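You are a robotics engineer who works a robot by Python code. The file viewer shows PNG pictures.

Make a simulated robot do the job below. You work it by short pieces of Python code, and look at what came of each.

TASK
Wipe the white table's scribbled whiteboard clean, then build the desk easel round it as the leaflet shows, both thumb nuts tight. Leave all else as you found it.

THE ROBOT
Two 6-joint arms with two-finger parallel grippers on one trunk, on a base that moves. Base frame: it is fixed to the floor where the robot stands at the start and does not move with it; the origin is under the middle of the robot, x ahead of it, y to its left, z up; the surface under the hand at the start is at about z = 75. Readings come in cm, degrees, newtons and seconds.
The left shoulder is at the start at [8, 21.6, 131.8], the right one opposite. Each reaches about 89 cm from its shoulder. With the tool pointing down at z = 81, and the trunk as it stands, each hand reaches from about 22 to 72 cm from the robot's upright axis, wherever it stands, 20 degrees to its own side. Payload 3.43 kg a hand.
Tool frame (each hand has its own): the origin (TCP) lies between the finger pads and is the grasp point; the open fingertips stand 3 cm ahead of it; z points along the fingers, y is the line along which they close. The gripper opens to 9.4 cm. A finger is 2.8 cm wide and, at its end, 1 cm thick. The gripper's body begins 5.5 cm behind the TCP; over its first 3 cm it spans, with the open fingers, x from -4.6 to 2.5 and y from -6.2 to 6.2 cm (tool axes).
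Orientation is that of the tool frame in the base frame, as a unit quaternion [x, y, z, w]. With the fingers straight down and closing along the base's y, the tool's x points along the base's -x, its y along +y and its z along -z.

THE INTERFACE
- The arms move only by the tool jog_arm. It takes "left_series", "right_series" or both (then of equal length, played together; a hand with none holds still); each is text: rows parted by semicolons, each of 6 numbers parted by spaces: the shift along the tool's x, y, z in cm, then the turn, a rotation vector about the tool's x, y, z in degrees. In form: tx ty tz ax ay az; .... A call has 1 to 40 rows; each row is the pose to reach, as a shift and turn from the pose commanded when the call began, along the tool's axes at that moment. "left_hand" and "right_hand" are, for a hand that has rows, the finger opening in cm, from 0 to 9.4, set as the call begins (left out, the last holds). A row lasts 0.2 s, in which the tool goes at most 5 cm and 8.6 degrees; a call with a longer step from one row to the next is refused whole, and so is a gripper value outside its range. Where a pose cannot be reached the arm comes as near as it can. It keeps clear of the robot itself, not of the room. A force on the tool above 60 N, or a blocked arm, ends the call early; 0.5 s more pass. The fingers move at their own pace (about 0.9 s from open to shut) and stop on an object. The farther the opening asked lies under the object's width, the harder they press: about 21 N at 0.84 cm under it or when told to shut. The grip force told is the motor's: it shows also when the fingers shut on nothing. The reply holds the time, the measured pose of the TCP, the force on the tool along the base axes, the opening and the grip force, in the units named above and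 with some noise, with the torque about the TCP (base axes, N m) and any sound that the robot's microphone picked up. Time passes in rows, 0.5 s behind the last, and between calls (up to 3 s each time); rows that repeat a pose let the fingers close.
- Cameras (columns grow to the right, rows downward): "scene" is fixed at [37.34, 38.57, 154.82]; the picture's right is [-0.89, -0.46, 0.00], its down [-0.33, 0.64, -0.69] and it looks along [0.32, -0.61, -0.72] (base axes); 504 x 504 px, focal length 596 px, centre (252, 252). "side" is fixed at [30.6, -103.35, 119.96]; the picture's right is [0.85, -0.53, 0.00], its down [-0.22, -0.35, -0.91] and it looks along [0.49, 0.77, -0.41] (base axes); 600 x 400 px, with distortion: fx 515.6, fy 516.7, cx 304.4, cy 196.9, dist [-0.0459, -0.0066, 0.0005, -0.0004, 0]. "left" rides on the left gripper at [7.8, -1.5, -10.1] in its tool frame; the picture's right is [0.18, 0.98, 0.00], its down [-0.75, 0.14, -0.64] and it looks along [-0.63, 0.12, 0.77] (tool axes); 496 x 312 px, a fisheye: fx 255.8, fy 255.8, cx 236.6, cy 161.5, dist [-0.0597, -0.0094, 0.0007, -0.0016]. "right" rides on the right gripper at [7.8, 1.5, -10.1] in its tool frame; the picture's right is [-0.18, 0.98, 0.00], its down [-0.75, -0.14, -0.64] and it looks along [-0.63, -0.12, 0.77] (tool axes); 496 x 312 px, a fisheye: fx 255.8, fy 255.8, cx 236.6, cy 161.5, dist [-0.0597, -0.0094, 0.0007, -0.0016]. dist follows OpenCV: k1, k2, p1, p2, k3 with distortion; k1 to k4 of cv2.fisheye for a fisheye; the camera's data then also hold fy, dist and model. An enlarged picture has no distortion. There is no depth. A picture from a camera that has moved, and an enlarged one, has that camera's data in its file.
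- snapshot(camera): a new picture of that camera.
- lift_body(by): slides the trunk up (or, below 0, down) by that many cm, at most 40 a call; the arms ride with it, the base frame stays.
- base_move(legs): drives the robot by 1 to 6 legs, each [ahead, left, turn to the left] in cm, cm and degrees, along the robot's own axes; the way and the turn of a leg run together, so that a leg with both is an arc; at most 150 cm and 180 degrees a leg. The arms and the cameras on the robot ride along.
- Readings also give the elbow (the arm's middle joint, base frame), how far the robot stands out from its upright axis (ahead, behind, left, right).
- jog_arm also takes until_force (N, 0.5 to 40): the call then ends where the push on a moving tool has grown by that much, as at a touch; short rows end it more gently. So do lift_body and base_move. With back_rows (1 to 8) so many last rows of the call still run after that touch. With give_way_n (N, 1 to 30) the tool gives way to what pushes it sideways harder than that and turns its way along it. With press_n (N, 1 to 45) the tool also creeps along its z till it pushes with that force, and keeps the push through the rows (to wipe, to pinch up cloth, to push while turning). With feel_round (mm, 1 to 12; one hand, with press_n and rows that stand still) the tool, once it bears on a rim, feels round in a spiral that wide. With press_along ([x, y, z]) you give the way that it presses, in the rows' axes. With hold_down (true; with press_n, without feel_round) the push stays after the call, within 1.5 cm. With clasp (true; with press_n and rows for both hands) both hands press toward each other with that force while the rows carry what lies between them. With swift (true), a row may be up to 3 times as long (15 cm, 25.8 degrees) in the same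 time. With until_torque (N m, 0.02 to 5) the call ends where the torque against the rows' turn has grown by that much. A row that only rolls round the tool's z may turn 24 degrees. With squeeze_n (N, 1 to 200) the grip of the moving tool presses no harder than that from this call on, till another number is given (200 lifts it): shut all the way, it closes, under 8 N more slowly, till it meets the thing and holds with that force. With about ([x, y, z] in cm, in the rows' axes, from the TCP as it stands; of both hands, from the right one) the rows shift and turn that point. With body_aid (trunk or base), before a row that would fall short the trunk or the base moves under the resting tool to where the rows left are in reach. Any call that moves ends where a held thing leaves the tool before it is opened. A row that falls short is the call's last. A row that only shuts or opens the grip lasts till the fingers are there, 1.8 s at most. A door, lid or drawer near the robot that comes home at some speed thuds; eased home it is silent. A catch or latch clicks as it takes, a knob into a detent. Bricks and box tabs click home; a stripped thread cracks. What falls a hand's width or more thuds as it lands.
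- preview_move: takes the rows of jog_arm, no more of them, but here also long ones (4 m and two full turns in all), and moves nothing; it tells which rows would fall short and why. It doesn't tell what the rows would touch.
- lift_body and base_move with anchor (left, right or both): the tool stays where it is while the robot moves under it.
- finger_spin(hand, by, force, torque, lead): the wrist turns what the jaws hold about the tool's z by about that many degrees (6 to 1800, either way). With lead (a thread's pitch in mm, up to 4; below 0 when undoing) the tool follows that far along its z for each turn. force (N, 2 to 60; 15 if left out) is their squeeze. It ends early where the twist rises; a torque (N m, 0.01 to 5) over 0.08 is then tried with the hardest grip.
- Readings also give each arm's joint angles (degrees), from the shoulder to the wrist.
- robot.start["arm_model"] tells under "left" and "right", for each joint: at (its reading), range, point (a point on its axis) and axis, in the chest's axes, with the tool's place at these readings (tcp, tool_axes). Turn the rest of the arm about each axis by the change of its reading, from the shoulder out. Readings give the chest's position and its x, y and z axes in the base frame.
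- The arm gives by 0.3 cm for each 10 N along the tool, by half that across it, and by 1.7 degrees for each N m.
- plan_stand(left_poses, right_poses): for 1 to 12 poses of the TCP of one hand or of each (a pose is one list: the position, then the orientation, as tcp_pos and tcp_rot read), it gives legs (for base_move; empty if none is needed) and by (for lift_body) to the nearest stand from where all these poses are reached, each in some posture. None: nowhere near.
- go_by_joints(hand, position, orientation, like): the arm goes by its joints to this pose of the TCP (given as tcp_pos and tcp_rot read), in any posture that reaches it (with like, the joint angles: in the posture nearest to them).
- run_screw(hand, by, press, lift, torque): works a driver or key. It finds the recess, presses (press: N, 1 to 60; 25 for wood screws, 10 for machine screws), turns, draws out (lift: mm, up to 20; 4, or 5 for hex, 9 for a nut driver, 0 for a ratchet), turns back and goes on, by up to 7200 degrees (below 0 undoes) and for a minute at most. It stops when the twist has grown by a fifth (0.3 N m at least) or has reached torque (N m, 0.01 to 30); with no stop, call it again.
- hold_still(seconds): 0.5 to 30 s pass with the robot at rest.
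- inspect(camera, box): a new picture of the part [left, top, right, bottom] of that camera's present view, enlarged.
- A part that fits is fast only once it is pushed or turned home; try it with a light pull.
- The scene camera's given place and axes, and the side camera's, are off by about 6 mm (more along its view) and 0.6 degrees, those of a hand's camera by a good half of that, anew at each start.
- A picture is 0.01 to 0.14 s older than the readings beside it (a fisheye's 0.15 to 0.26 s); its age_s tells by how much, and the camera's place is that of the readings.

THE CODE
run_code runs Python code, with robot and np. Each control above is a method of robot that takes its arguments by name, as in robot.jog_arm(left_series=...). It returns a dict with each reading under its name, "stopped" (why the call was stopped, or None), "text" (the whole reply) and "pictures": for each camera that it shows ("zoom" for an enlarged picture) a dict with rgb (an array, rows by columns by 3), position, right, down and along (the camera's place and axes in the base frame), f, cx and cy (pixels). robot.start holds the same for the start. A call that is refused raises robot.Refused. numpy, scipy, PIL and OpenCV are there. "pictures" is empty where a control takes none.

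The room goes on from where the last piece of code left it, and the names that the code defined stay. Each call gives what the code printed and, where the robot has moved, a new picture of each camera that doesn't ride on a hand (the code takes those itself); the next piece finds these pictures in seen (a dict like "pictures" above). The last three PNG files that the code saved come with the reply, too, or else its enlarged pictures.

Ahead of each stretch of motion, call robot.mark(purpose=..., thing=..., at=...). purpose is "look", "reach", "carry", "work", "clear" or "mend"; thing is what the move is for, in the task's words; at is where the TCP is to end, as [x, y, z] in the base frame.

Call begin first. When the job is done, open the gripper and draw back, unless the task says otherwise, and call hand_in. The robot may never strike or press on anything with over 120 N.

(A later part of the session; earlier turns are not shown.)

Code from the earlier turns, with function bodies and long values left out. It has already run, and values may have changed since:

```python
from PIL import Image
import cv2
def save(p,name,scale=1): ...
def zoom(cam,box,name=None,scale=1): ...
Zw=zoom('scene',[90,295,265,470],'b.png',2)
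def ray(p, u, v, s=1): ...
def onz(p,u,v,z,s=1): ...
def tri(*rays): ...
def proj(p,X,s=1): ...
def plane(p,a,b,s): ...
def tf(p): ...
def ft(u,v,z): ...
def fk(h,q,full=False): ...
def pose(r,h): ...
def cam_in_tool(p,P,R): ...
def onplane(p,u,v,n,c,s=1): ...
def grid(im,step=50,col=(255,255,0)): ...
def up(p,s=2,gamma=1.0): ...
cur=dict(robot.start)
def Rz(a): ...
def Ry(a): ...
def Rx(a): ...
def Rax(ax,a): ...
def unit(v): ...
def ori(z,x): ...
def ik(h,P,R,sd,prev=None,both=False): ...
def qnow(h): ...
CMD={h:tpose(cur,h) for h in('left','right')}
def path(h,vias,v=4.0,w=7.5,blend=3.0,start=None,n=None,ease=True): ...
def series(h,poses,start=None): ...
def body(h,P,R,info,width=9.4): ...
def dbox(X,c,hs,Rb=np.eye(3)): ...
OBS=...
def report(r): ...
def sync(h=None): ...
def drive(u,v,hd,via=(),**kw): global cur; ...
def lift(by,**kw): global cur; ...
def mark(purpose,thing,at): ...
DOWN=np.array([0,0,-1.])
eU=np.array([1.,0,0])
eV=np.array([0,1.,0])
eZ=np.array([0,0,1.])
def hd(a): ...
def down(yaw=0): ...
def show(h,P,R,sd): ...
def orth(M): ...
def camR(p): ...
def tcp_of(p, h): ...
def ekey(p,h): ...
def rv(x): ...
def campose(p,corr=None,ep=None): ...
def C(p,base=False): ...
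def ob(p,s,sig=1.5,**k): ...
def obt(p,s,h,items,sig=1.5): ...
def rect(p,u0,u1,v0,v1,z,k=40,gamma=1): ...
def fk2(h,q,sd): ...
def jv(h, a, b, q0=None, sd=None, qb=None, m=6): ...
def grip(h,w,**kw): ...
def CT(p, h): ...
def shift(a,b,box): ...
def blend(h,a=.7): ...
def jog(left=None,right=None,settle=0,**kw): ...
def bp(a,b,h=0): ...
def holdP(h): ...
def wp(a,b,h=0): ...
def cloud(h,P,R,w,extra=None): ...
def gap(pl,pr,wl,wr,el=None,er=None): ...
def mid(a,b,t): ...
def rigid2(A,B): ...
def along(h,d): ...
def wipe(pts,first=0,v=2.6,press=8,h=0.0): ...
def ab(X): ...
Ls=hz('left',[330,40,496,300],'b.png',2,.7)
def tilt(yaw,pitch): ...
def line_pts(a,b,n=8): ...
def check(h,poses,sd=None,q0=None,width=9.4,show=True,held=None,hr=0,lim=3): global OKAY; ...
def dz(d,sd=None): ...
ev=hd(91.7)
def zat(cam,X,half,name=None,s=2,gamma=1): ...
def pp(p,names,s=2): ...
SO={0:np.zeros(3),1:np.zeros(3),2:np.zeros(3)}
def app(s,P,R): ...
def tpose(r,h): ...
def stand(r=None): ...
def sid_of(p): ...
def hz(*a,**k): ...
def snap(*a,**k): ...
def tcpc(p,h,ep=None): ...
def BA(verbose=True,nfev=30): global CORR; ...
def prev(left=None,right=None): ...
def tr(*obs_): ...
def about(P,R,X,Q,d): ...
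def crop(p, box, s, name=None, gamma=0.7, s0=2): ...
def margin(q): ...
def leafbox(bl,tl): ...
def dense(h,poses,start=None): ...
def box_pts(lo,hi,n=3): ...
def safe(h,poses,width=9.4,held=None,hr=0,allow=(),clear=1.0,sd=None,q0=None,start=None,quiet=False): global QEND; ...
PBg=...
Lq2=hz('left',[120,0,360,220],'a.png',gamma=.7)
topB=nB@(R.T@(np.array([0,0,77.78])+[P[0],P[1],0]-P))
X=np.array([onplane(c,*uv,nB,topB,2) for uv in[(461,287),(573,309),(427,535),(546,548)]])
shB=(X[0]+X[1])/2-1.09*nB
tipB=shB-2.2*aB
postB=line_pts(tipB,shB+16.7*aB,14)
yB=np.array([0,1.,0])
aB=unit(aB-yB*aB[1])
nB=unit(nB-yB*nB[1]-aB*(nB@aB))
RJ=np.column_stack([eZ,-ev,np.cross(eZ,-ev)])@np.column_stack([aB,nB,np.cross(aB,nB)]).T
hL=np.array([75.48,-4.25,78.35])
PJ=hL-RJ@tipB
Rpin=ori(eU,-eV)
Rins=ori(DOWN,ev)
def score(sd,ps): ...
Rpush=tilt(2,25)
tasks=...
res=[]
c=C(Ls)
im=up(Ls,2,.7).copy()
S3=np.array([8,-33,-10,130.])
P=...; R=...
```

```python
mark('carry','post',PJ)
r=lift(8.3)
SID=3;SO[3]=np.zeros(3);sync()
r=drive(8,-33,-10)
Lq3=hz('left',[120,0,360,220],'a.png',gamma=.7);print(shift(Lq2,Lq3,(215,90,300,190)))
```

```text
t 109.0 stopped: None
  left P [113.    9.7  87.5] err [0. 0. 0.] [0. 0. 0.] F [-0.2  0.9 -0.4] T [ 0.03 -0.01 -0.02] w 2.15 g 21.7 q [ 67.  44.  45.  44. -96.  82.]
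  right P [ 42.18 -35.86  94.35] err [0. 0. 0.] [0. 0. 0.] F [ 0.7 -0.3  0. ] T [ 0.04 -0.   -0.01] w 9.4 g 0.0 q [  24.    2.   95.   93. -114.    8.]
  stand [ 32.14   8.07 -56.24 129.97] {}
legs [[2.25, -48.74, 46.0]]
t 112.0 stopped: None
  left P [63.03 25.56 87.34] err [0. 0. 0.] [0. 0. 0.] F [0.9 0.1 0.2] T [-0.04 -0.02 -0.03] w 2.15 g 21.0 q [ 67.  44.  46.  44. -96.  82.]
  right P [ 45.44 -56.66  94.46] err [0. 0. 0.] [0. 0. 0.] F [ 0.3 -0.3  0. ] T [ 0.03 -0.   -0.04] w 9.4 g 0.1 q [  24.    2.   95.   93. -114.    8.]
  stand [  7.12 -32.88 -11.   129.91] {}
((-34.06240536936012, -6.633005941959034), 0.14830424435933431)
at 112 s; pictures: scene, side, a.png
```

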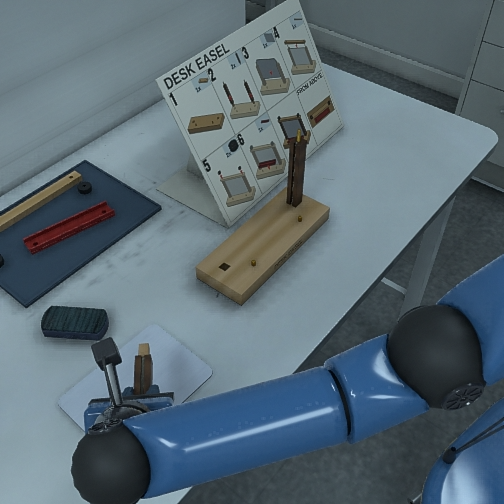

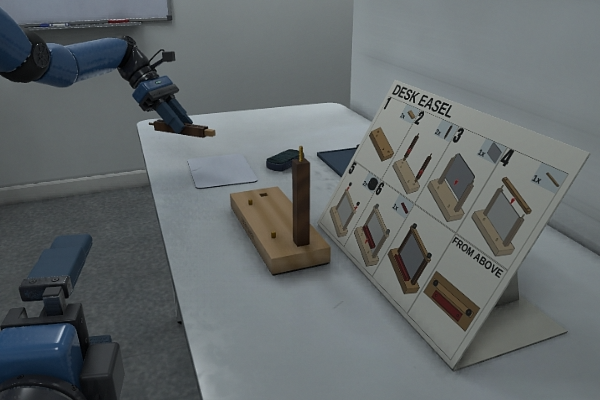

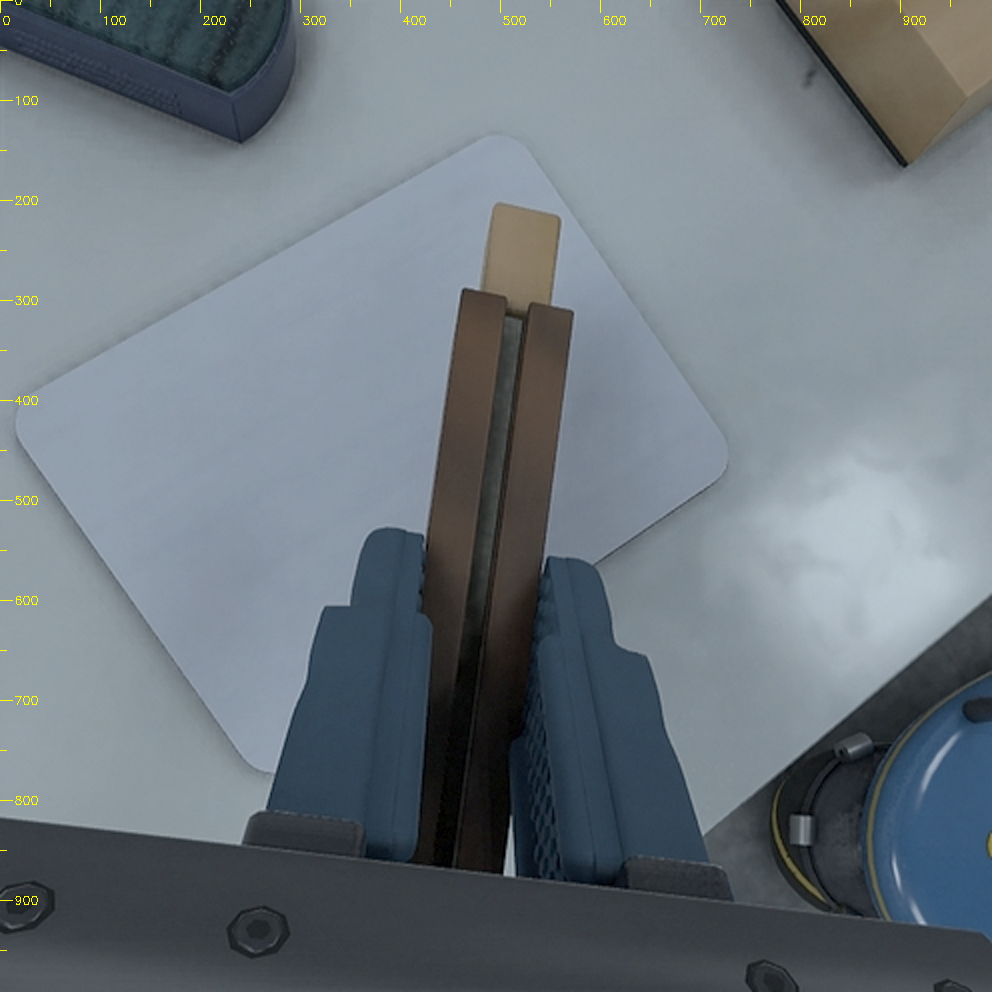

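```python
pl=path('left',[(PJ+[-1,4,3.0],RJ),(PJ+[0,0,2.4],RJ),(PJ+[0,0,1.1],RJ)],blend=1.5)
ok=safe('left',pl,width=2.2,held=postB[1:],hr=1.1)
ok2=safe('left',[(PJ-[0,0,2.6],RJ)],width=2.2,start=pl[-1],q0=QEND)
if ok and ok2 and prev(pl+[(PJ-[0,0,2.8],RJ)]):
    r=jog(left=pl,settle=2)
    Sb4=zat('side',hL+[0,0,1.5],33,'a.png',gamma=.8);Sc4=zat('scene',hL+[0,0,1.5],42,'b.png',gamma=.8);Lq4=zat('left',hL+[0,0,1.5],42,'c.png',gamma=.8)
```

```text
left OK rows 16 margin 10.5 reach 2.8 qmin [   3.   30.   46.  -46. -105.   82.] qmax [ 66.  44.  83.  44. -96.  92.] qend [   3.   39.   58.  -46. -102.   92.] 
   near {('cam', 'postR'): (1.0, 15), ('held', 'base'): (1.5, 15)}  
left NOT OK rows 1 margin 14.8 reach 3.8 qmin [   3.   39.   51.  -45. -100.   93.] qmax [  3.  39.  56. -45. -97.  97.] qend [  3.  39.  51. -45. -97.  97.] 
   near {('cam', 'postR'): (1.0, 0), ('fore', 'postR'): (0.5, 0), ('wrist', 'postR'): (1.9, 0)} BAD {('fore', 'postR'): (0.5, 0)}
at 112 s; pictures: none, as the robot has not moved
```

```python
OBS['postR']=(np.array([76.07,-25.1,85.5]),np.array([1.1,1.1,7.2]),Rz(1.7));OBS['studR']=(np.array([76.07,-25.1,93.9]),np.array([.3,.3,1.25]),np.eye(3))
ok=safe('left',pl,width=2.2,held=postB[1:],hr=1.1,clear=0.9)
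ok2=safe('left',[(PJ-[0,0,2.3],RJ)],width=2.2,start=pl[-1],q0=QEND,clear=0.9)
if ok and ok2 and prev(pl+[(PJ-[0,0,2.8],RJ)]):
    r=jog(left=pl,settle=2)
    Sb4=zat('side',hL+[0,0,1.5],33,'a.png',gamma=.8);Sc4=zat('scene',hL+[0,0,1.5],42,'b.png',gamma=.8);Lq4=zat('left',hL+[0,0,1.5],42,'c.png',gamma=.8)
```

```text
left OK rows 16 margin 10.5 reach 2.8 qmin [   3.   30.   46.  -46. -105.   82.] qmax [ 66.  44.  83.  44. -96.  92.] qend [   3.   39.   58.  -46. -102.   92.] 
   near {('cam', 'postR'): (1.0, 15), ('held', 'base'): (1.5, 15), ('cam', 'studR'): (2.1, 15)}  
left OK rows 1 margin 14.7 reach 3.9 qmin [   3.   39.   52.  -45. -100.   93.] qmax [  3.  39.  56. -45. -97.  96.] qend [  3.  39.  52. -45. -97.  96.] 
   near {('cam', 'postR'): (1.0, 0), ('cam', 'studR'): (2.6, 0), ('fore', 'studR'): (1.2, 0), ('wrist', 'studR'): (2.4, 0)}  
preview: every row is in reach
t 116.5 stopped: None
  left P [75.61 -6.87 89.6 ] err [ 0.04 -0.2  -0.1 ] [0.2 0.1 0.2] F [-0.8 -0.4 -0.5] T [-0.02  0.01  0.03] w 2.15 g 20.8 q [   3.   38.   58.  -46. -102.   92.]
  right P [ 45.37 -56.9   94.34] err [-0.07 -0.24 -0.12] [ 0.2  0.1 -0.1] F [-1.3  0.1 -0.3] T [-0.   -0.03 -0.02] w 9.4 g 0.0 q [  24.    2.   95.   93. -114.    8.]
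  stand [  7.28 -32.92 -11.   129.98] {'left_mean force': [0.28, 0.1, -0.81], 'right_mean force': [0.09, -0.01, -0.03], "left joints allow a turn about the tool's z of": [260.0, -80.0]}
at 116 s; pictures: scene, side, a.png, b.png, c.png
```

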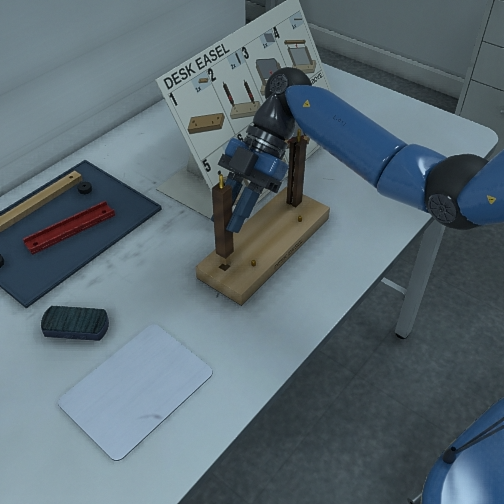

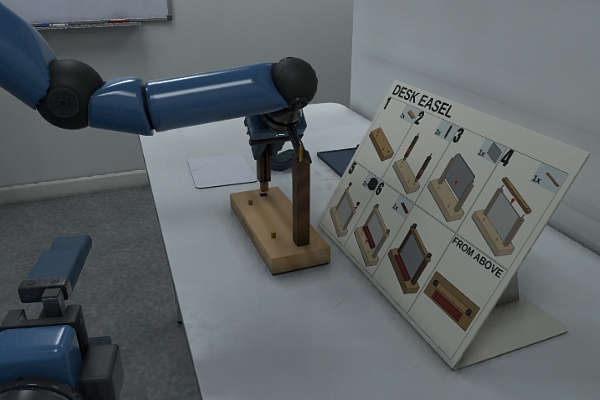

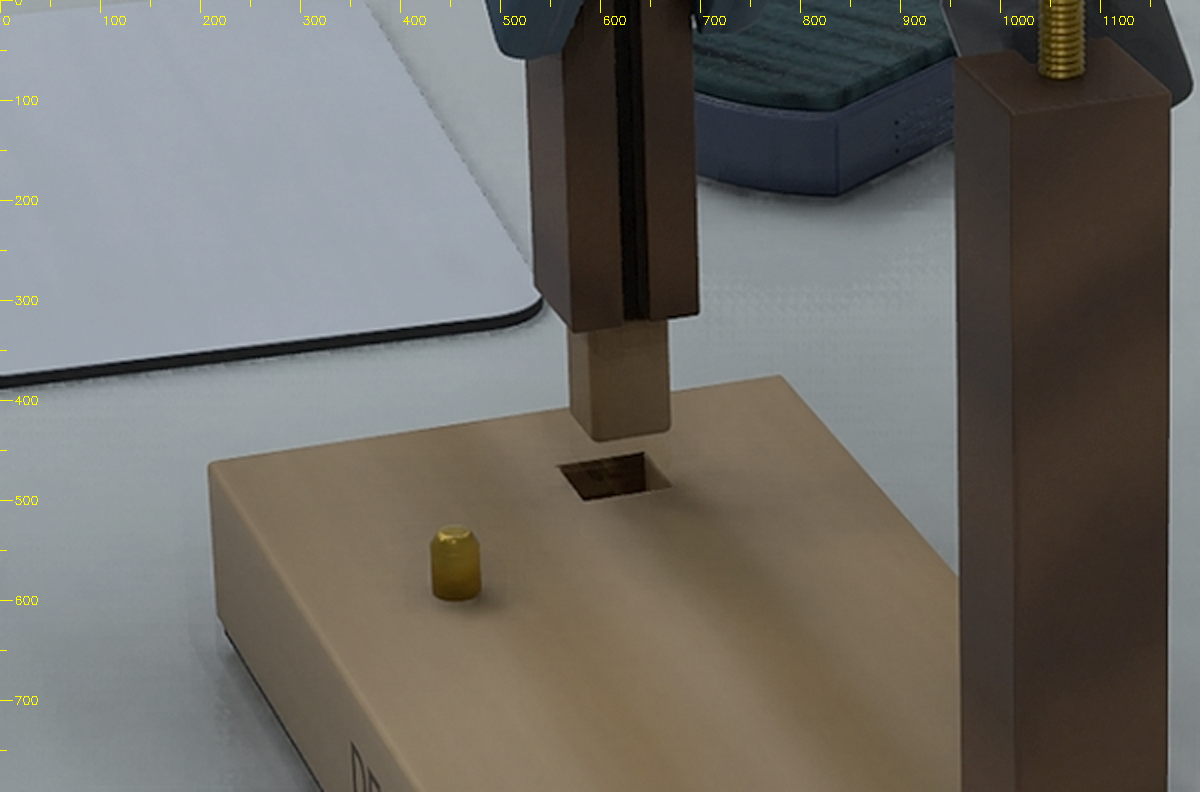

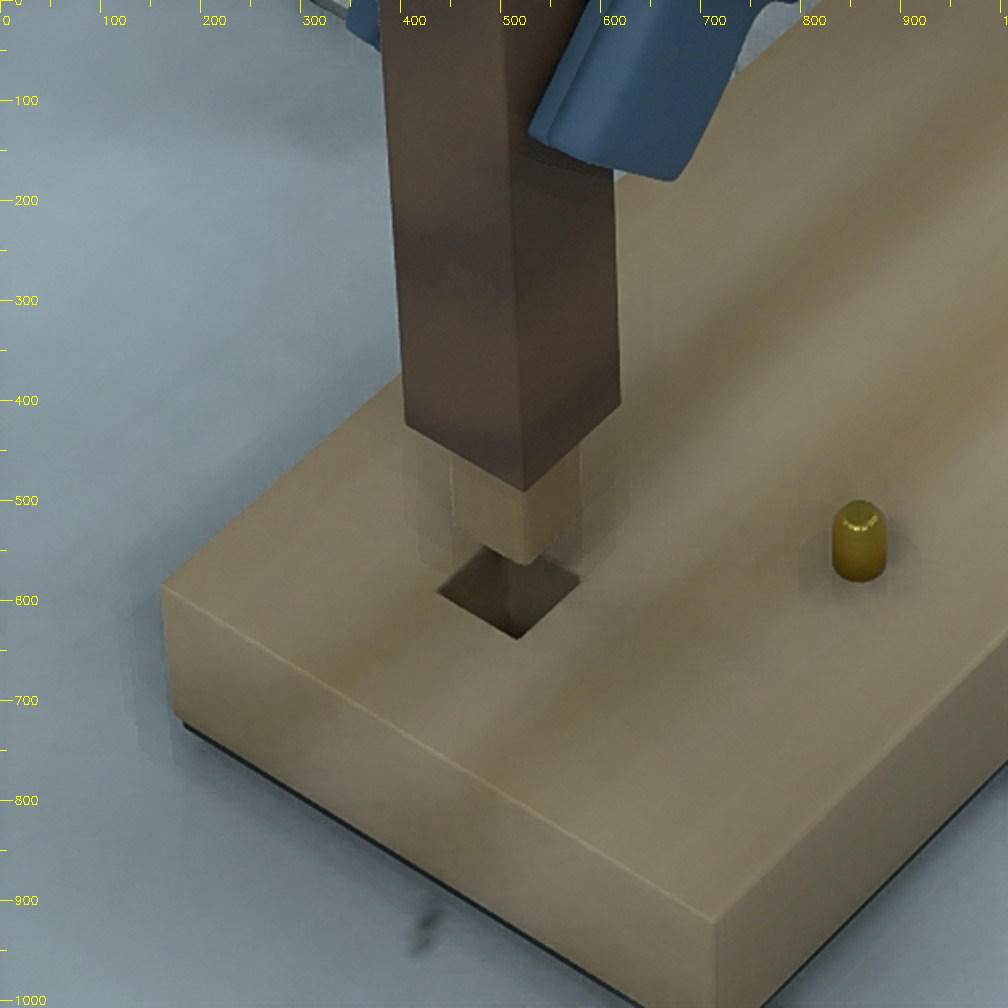

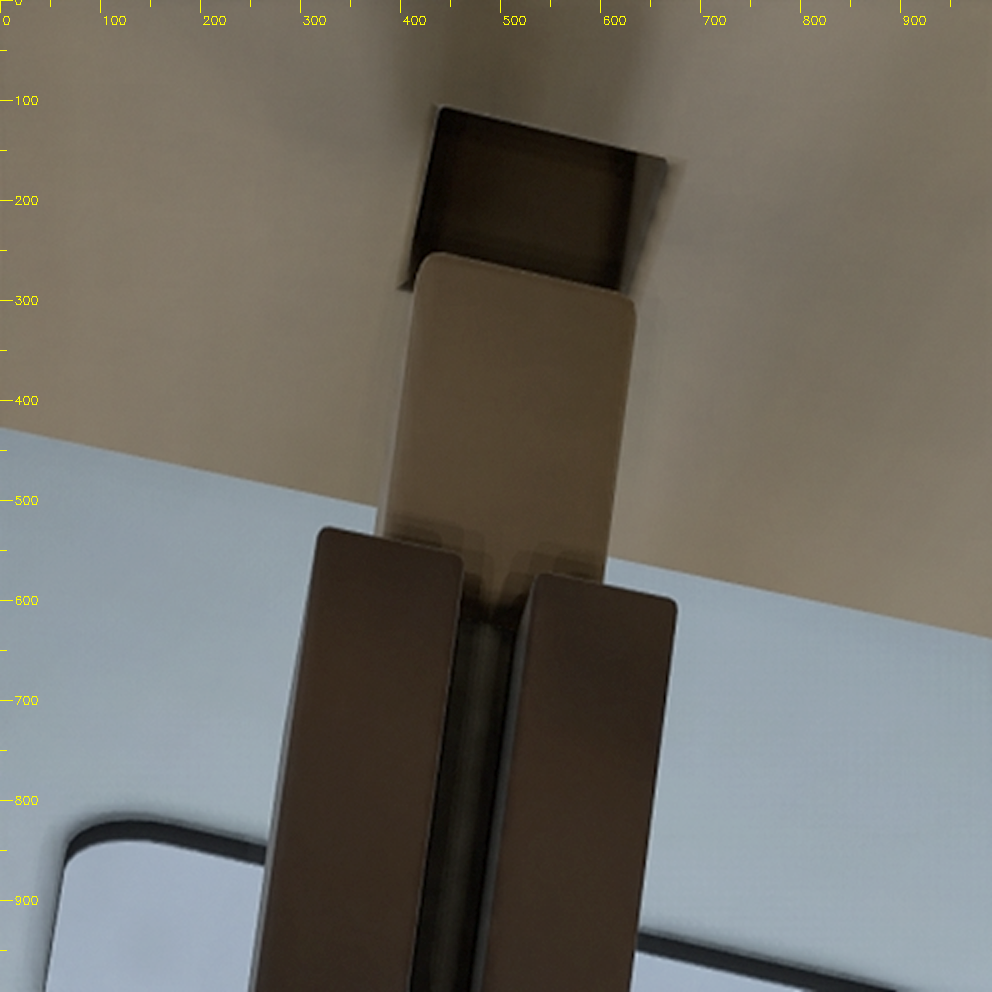

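```python
H=np.array([tr((Sb4,*a,2),(Sc4,*b,2))[0] for a,b in[((556,466),(516,639)),((583,501),(580,581)),((644,451),(438,592))]]);hc=(H[1]+H[2])/2;print(H,hc)
Sh=np.array([tr((Sb4,*a,2),(Sc4,*b,2))[0] for a,b in[((534,285),(524,491)),((574,333),(620,403))]]);print(Sh)
zs=Sh[:,2].mean();S4=np.array([onz(C(Sc4),406,424,zs,2),onz(C(Sb4),699,314,zs,2)]);print(S4);bot=(Sh.sum(0)+S4.sum(0))/4;print('fixed cams',hc-bot)
c=CT(Lq4,'left');P,R=tcpc(Lq4,'left');c=C(Lq4)
Hl=np.array([onz(c,*uv,78.35,2) for uv in[(438,104),(667,158),(399,288)]]);print(Hl,np.linalg.norm(Hl[0]-Hl[1]),(Hl[1]+Hl[2])/2,'shoulder',P+R@shB,'hand cam',(Hl[1]+Hl[2])/2-(P+R@shB))
Sb5=zat('side',hL+[0,0,18],33,'a.png',gamma=.8);Sc5=zat('scene',hL+[0,0,18],42,'b.png',gamma=.8)
```

```text
[[74.69 -3.51 78.41]
 [74.75 -4.96 78.37]
 [76.18 -3.48 78.42]] [75.47 -4.22 78.39]
[[74.43 -3.51 81.7 ]
 [74.52 -5.65 81.68]]
[[76.54 -3.43 81.69]
 [76.64 -5.6  81.69]]
fixed cams [-0.07  0.33 -3.3 ]
[[76.17 -4.89 78.35]
 [74.68 -4.93 78.35]
 [76.14 -3.31 78.35]] 1.4896910864004103 [75.41 -4.12 78.35] shoulder [75.46 -4.39 81.64] hand cam [-0.05  0.27 -3.29]
at 116 s; pictures: a.png, b.png
```

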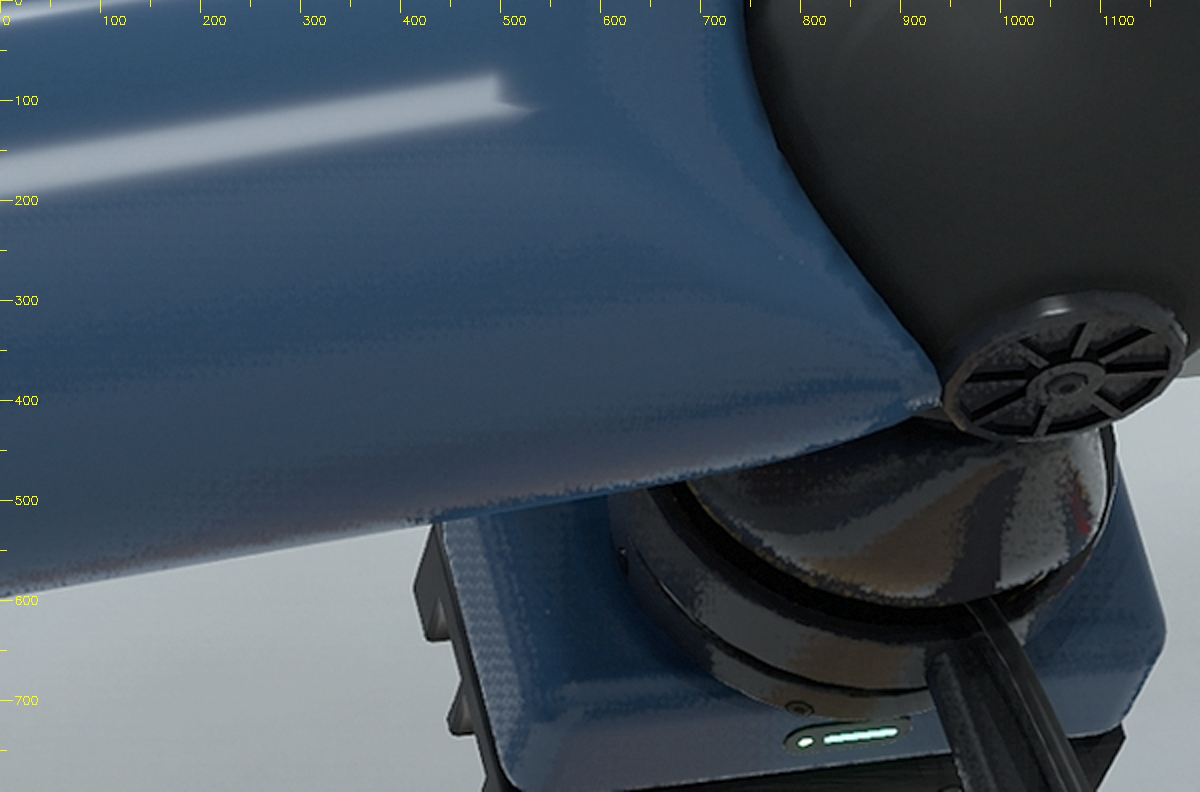

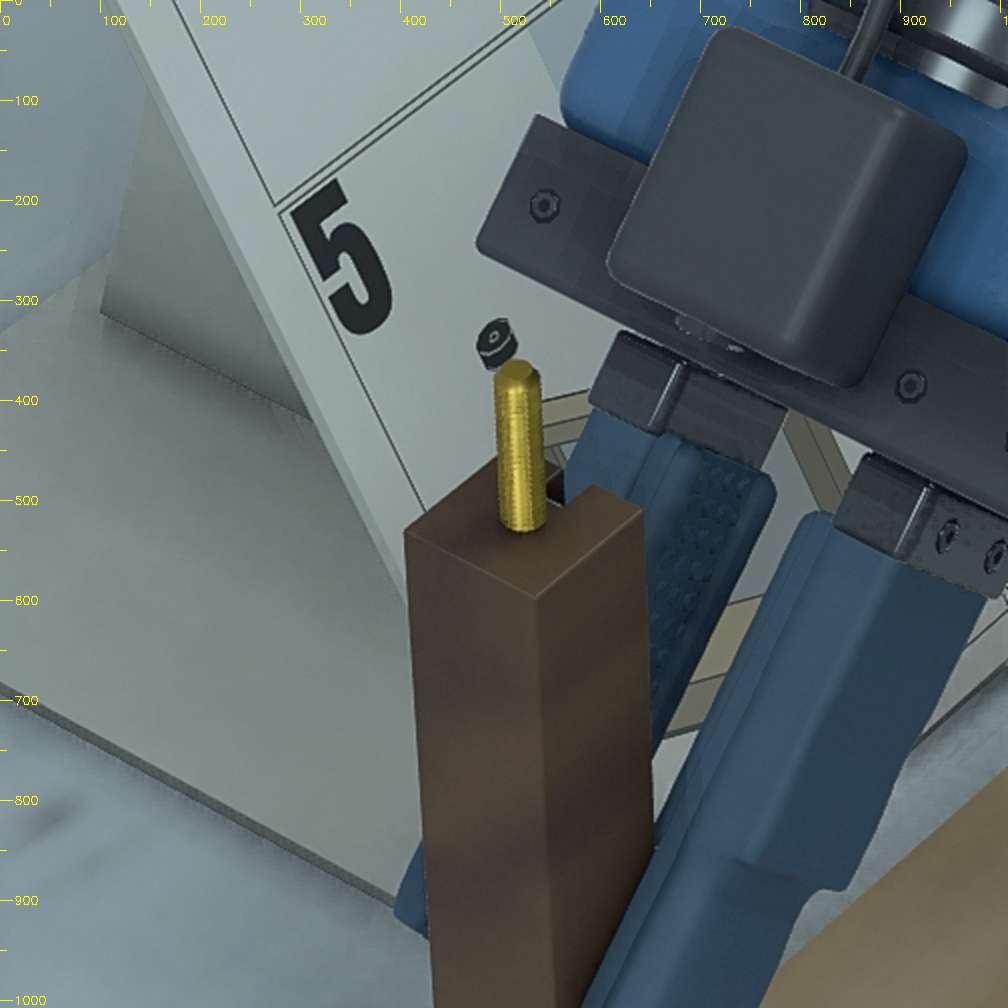

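```python
Tp=np.array([onz(C(Sc5),*uv,zs+14.28,2) for uv in[(405,532),(643,512)]]);top=Tp.mean(0);ax=unit(top-bot);print(top,bot,np.degrees(ax[:2]),np.degrees(np.arctan2(*(Tp[0]-Tp[1])[:2][::-1]))-45)
blend('left',.7);P,R=CMD['left'];Q=rv(np.degrees(np.cross(ax,eZ))*0.7)
tg=about(P,R,bot-[0,0,2.2],Rz(-0.4)@Q,[-0.06,0.31,-0.75])
r=jog(left=[mid(CMD['left'],tg,.6),tg],settle=1)
Sb4=zat('side',hL+[0,0,1.5],33,gamma=.8);Sc4=zat('scene',hL+[0,0,1.5],42,gamma=.8);Lq4=zat('left',hL+[0,0,1.5],42,'c.png',gamma=.8)
Image.fromarray(np.hstack([crop(Sb4,(480,280,740,540),3),crop(Sc4,(380,400,640,660),3)])).save('a.png')
```

```text
[75.52 -4.5  95.97] [75.53 -4.55 81.69] [-0.05  0.21] 1.9687741682341553
t 117.1 stopped: None
  left P [75.71 -6.51 88.92] err [0.17 0.06 0.07] [-0.3 -0.  -0.1] F [-0.5  0.8 -1.8] T [-0.03  0.01  0.01] w 2.15 g 20.7 q [   4.   38.   58.  -46. -101.   92.]
  right P [ 45.37 -56.89  94.34] err [-0.02 -0.06 -0.04] [ 0.  0. -0.] F [-0.1  0.6 -1. ] T [ 0.    0.   -0.03] w 9.4 g 0.0 q [  24.    2.   95.   93. -114.    8.]
  stand [  7.28 -32.91 -11.   129.98] {"left joints allow a turn about the tool's z of": [260.0, -80.0]}
at 117 s; pictures: scene, side, c.png, a.png
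```

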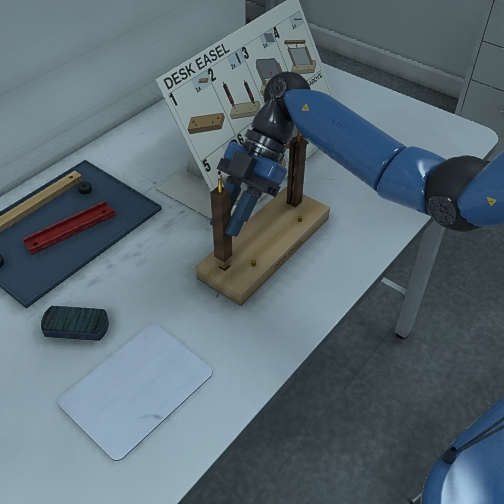

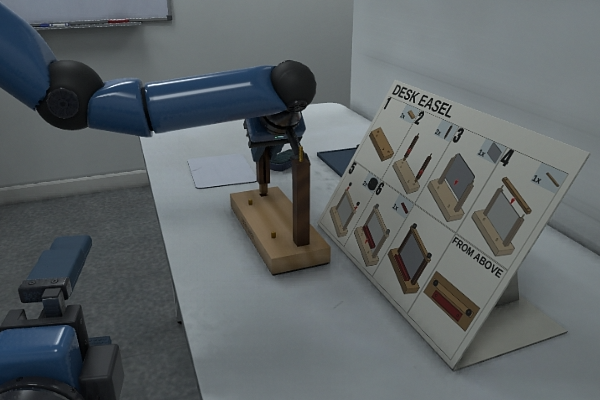

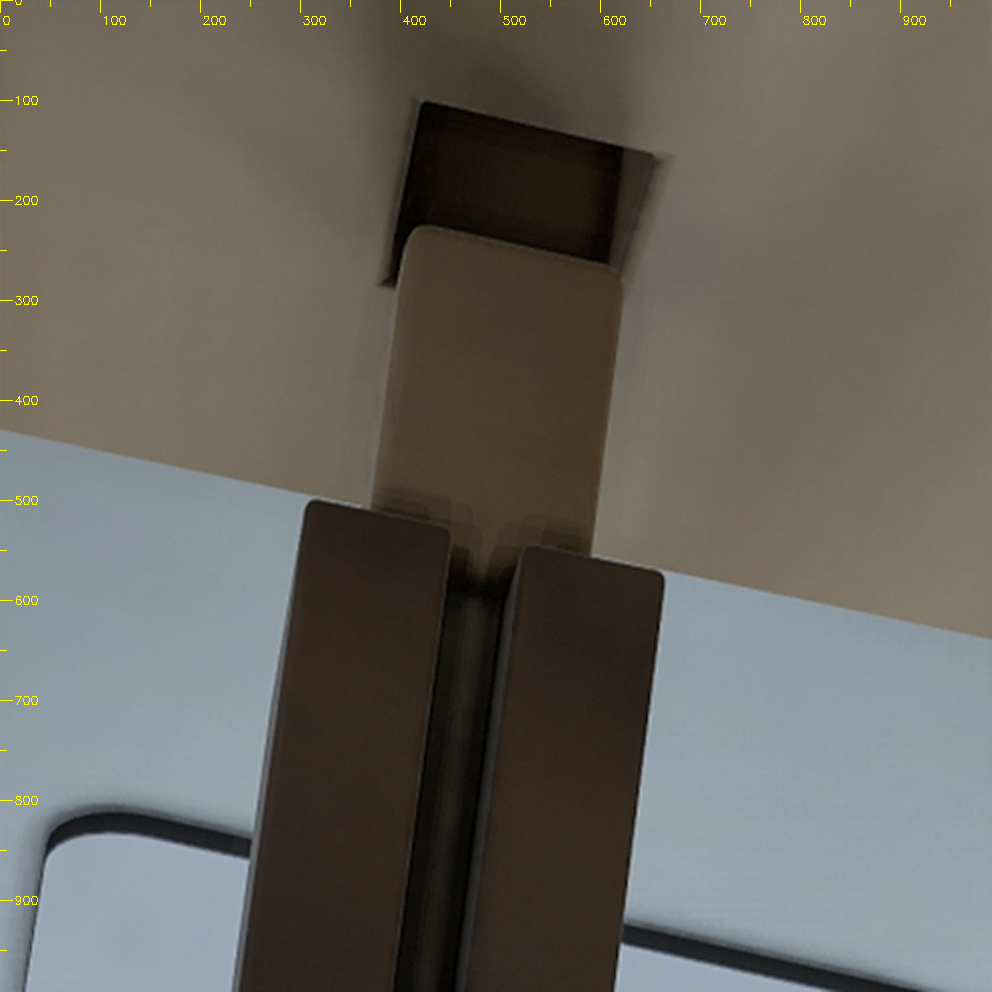

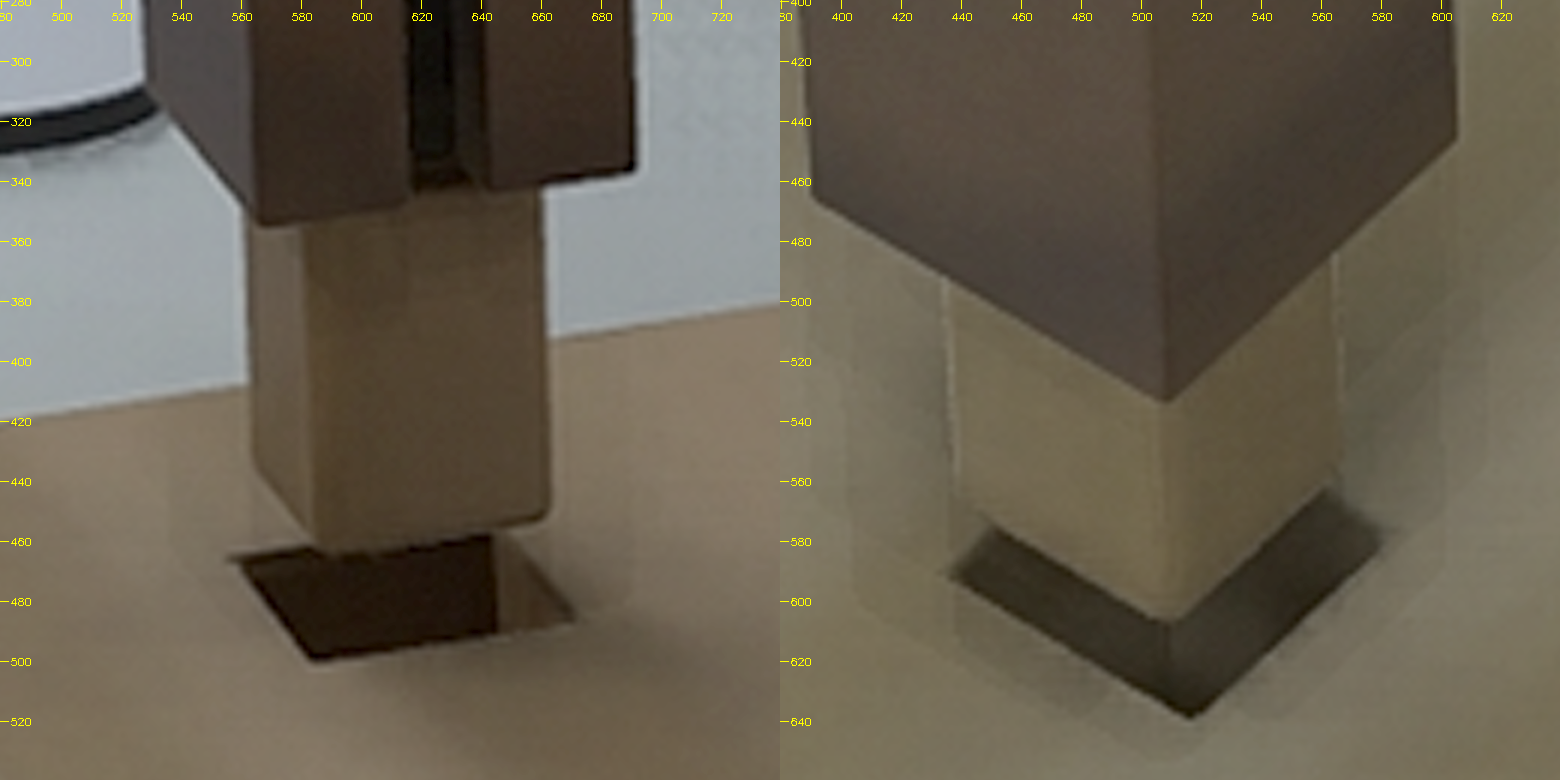

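```python
Sh=np.array([tr((Sb4,*a,2),(Sc4,*b,2))[0] for a,b in[((528,308),(508,534)),((566,356),(605,446))]]);zs=Sh[:,2].mean()
S4=np.array([onz(C(Sc4),390,466,zs,2),onz(C(Sb4),692,337,zs,2)]);bot=(Sh.sum(0)+S4.sum(0))/4;d=hc-bot;print(bot,d)
P,R=CMD['left'];Pm=tpose(cur,'left')[0]
if np.abs(d[:2]).max()<0.25:
    P1=P+[d[0],d[1],-0.1];ps=[(P1,R),(P1,R)]+[(P1+[0,0,-k],R) for k in np.arange(0.2,-d[2]+0.5,0.25)]
    mark('work','post',P+d)
    r=jog(left=ps,until_force=12);print('went',CMD['left'][0]-Pm)
    Sb4=zat('side',hL+[0,0,1.5],33,gamma=.8);Sc4=zat('scene',hL+[0,0,1.5],42,gamma=.8)
    Image.fromarray(np.hstack([crop(Sb4,(480,280,740,540),3),crop(Sc4,(380,430,640,690),3)])).save('a.png')
```

```text
[75.51 -4.17 81.14] [-0.04 -0.05 -2.75]
t 120.9 stopped: stopped in row 15 (left hand): the force on the tool changed by as much as was asked; the commanded pose now lies on the row's line, as far along as the tool got
  left P [75.64 -6.49 86.25] err [0.03 0.09 0.65] [-0.  -0.1 -0.1] F [-0.5 -2.8  1.3] T [-0.08 -0.01 -0.02] w 2.15 g 21.0 q [  4.  38.  53. -45. -97.  96.]
  right P [ 45.28 -56.94  94.37] err [-0.1  -0.07  0.02] [ 0.  -0.1 -0.1] F [-0.2  0.2  0.7] T [-0.04 -0.01  0.01] w 9.4 g 0.0 q [  24.    2.   95.   93. -114.    8.]
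  stand [  7.08 -33.07 -11.   130.04] {"left joints allow a turn about the tool's z of": [260.0, -70.0], 'stopped in row 15 (left hand)': "the force on the tool changed by as much as was asked; the commanded pose now lies on the row's line, as far along as the tool got"}
went [-0.07  0.03 -2.67]
at 121 s; pictures: scene, side, a.png
```

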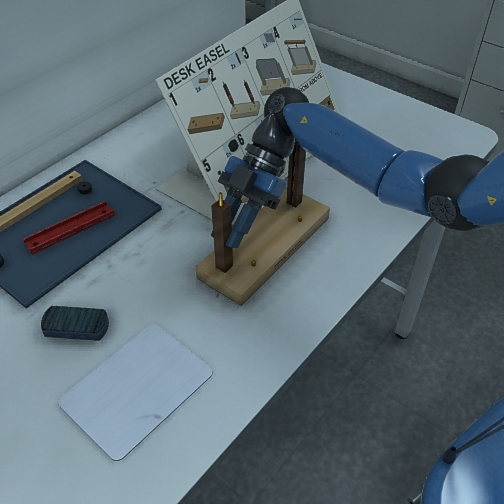

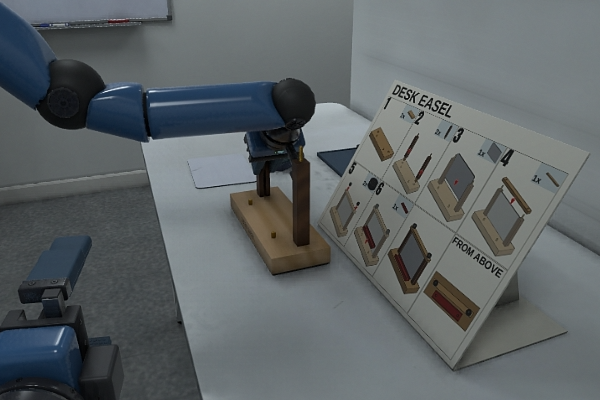

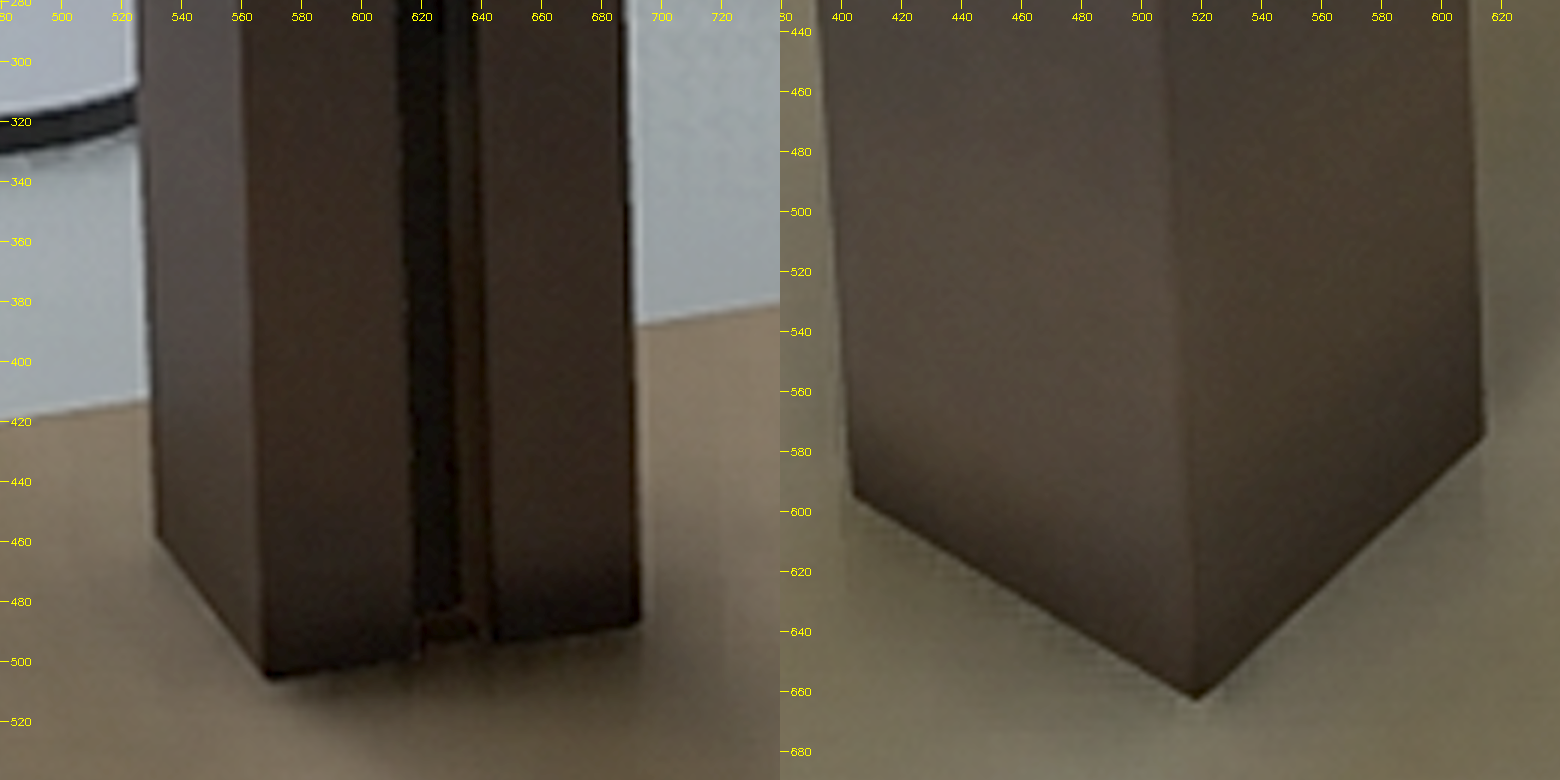

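```python
print([tr((Sb4,*a,2),(Sc4,*b,2))[0] for a,b in[((532,458),(518,663)),((568,507),(615,575))]])
Sc6=hz('scene',[45,305,230,490]);Image.fromarray(rect(Sc6,52,84,6,34,75.3,30)).save('a.png')
c=C(Zw);print('edge',onz(c,1005,638,75,2),onz(c,675,1005,75,2))
OBS['postL']=(np.array([75.47,-4.22,85.5]),np.array([1.1,1.1,7.2]),Rz(1.7));OBS['studL']=(np.array([75.47,-4.22,93.9]),np.array([.3,.3,1.25]),np.eye(3))
Rpush=tilt(1.85,25);cor=np.array([1.4,0,3]);Pp0=bp(7.1+0.65,0,-0.3)-Rpush@cor;print(Pp0)
P,R=CMD['left']
v2=(P+[0,-2.8,9.5],R);v3=(P+[-5,-1.5,11],Ry(-10)@R);
pl=[CMD['left']]*2+path('left',[(P+[0,-0.4,6],R),v2,v3,(np.array([71,9,98.]),mid(v3,(P,Rpush),.6)[1]),(Pp0+[0,0,14],Rpush)],blend=1.5,v=3.5)
ok=safe('left',pl,width=4.8,clear=.8);q=QEND;prev(pl)
for d in(-8,-10,-12):safe('left',[(Pp0,Rpush),(Pp0-[13.5,0,0],Rpush),(Pp0+[-17,0,6],Rpush),(np.array([44,20,77.]),Rpin),(np.array([51,20,75.15]),Rpin)],start=(Pp0+[0,0,4],Rpush),q0=q,sd=dz(d),allow=[('fing','table')])
```

```text
[array([74.36, -3.16, 78.45]), array([74.39, -5.3 , 78.46])]
edge [54.81 10.53 75.  ] [54.84 23.02 75.  ]
[79.27 20.57 78.31]
left NOT OK rows 21 margin 4.6 reach 3.9 qmin [   1.   22.   51.  -49. -110.  -31.] qmax [ 44.  49. 105.  13. -79.  96.] qend [ 44.  49.  51.  13. -79. -31.] 
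   near {('fing', 'postL'): (1.2, 5), ('cam', 'postR'): (0.5, 4), ('wrist', 'studR'): (2.4, 0), ('fore', 'postR'): (3.0, 1), ('fore', 'studR'): (1.2, 1), ('cam', 'studR'): (0.4, 5), ('fing', 'studL'): (0.6, 8)} BAD {('cam', 'postR'): (0.5, 4), ('cam', 'studR'): (0.4, 5), ('fing', 'studL'): (0.6, 8)}
preview: every row is in reach
left OK rows 5 margin 11.3 reach 1.8 qmin [ 44.  -1.  39.  13. -99. -38.] qmax [ 93.  50.  95.  94. -67.  -9.] qend [ 82.   2.  74.  94. -72. -14.] 
   near {('fing', 'table'): (0.0, 0), ('fing', 'eraser'): (1.0, 0)}  
left OK rows 5 margin 10.5 reach 2.6 qmin [  44.   -2.   44.   13. -102.  -37.] qmax [ 93.  49.  98.  93. -71.  -6.] qend [ 82.   1.  79.  93. -71. -10.] 
   near {('fing', 'table'): (0.0, 0), ('fing', 'eraser'): (1.0, 0)}  
left OK rows 5 margin 9.7 reach 3.2 qmin [  44.   -3.   48.   13. -105.  -36.] qmax [ 93.  49. 100.  92. -71.  -2.] qend [ 82.   1.  84.  92. -71.  -6.] 
   near {('fing', 'table'): (0.0, 0), ('fing', 'eraser'): (1.0, 0)}
at 121 s; pictures: scene, side, a.png
```

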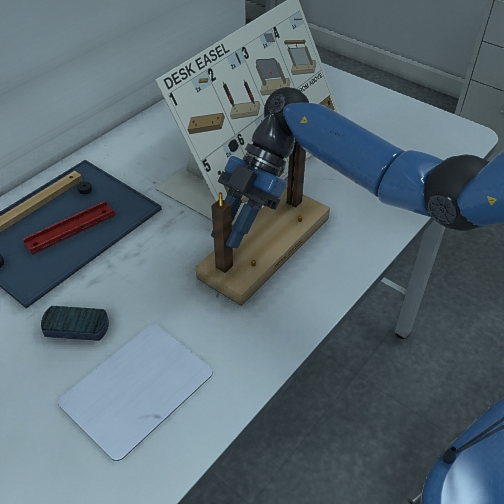

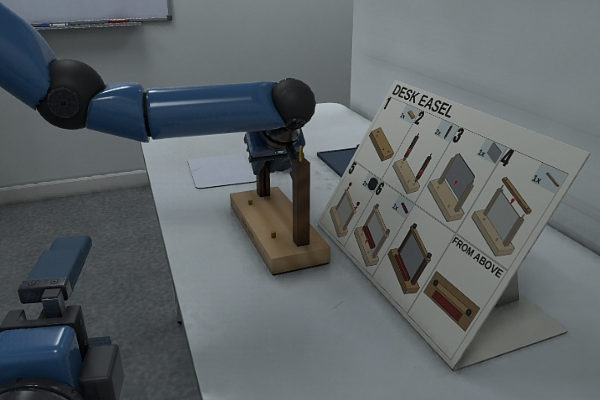

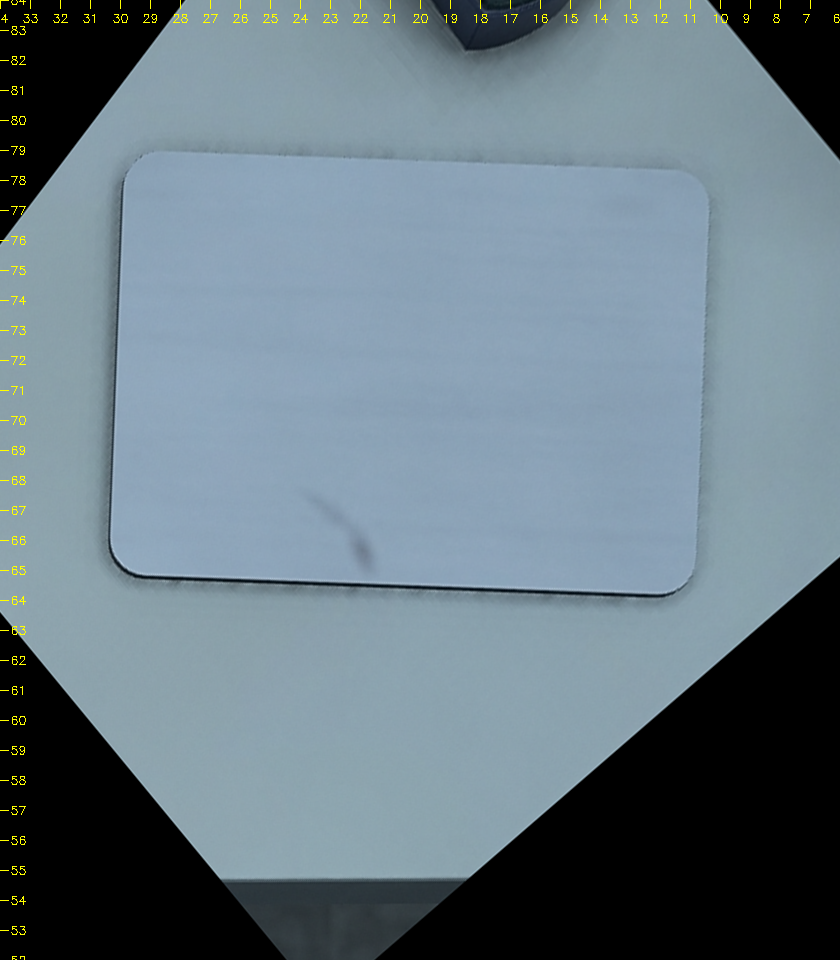

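```python
print(OBS)
print(CMD)
print(tpose(cur,'left'),qnow('left'))
p=snap('scene','a.png'); p=snap('side','b.png'); p=snap('left','c.png')
```

```text
{'table': (array([90. ,  0. , 73.5]), array([35.3, 90. ,  1.5]), array([[1., 0., 0.],
       [0., 1., 0.],
       [0., 0., 1.]])), 'leaf': (array([ 91.49, -35.2 ,  88.41]), array([ 0.35, 21.1 , 15.1 ]), array([[ 0.87, -0.02,  0.5 ],
       [ 0.02,  1.  ,  0.01],
       [-0.5 ,  0.  ,  0.87]])), 'wall': (array([136,   0, 100]), array([ 10, 200, 100]), array([[1., 0., 0.],
       [0., 1., 0.],
       [0., 0., 1.]])), 'base': (array([ 74.7 , -14.75,  76.65]), array([ 5.1 , 13.5 ,  1.65]), array([[ 1.  , -0.03,  0.  ],
       [ 0.03,  1.  ,  0.  ],
       [ 0.  ,  0.  ,  1.  ]])), 'tray': (array([108.3,   5.8,  76.4]), array([11.6, 15.8,  1.4]), array([[1., 0., 0.],
       [0., 1., 0.],
       [0., 0., 1.]])), 'eraser': (array([87.6, 19. , 76.1]), array([5.4, 2.5, 1.1]), array([[ 0.82, -0.57,  0.  ],
       [ 0.57,  0.82,  0.  ],
       [ 0.  ,  0.  ,  1.  ]])), 'postR': (array([ 76.07, -25.1 ,  85.5 ]), array([1.1, 1.1, 7.2]), array([[ 1.  , -0.03,  0.  ],
       [ 0.03,  1.  ,  0.  ],
       [ 0.  ,  0.  ,  1.  ]])), 'studR': (array([ 76.07, -25.1 ,  93.9 ]), array([0.3 , 0.3 , 1.25]), array([[1., 0., 0.],
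       [0., 1., 0.],
       [0., 0., 1.]])), 'postL': (array([75.47, -4.22, 85.5 ]), array([1.1, 1.1, 7.2]), array([[ 1.  , -0.03,  0.  ],
       [ 0.03,  1.  ,  0.  ],
       [ 0.  ,  0.  ,  1.  ]])), 'studL': (array([75.47, -4.22, 93.9 ]), array([0.3 , 0.3 , 1.25]), array([[1., 0., 0.],
       [0., 1., 0.],
       [0., 0., 1.]]))}
{'left': (array([75.64, -6.49, 86.25]), array([[ 0.02, -1.  , -0.02],
       [-0.7 , -0.02,  0.71],
       [-0.71,  0.  , -0.7 ]])), 'right': (array([ 45.28, -56.94,  94.37]), array([[-0.98,  0.  ,  0.19],
       [ 0.19,  0.  ,  0.98],
       [ 0.  ,  1.  , -0.  ]]))}
(array([75.64, -6.49, 86.25]), array([[ 0.02, -1.  , -0.02],
       [-0.7 , -0.02,  0.71],
       [-0.71,  0.  , -0.7 ]])) [  3.6  38.4  52.6 -45.  -97.2  95.7]
at 121 s; pictures: a.png, b.png, c.png
```

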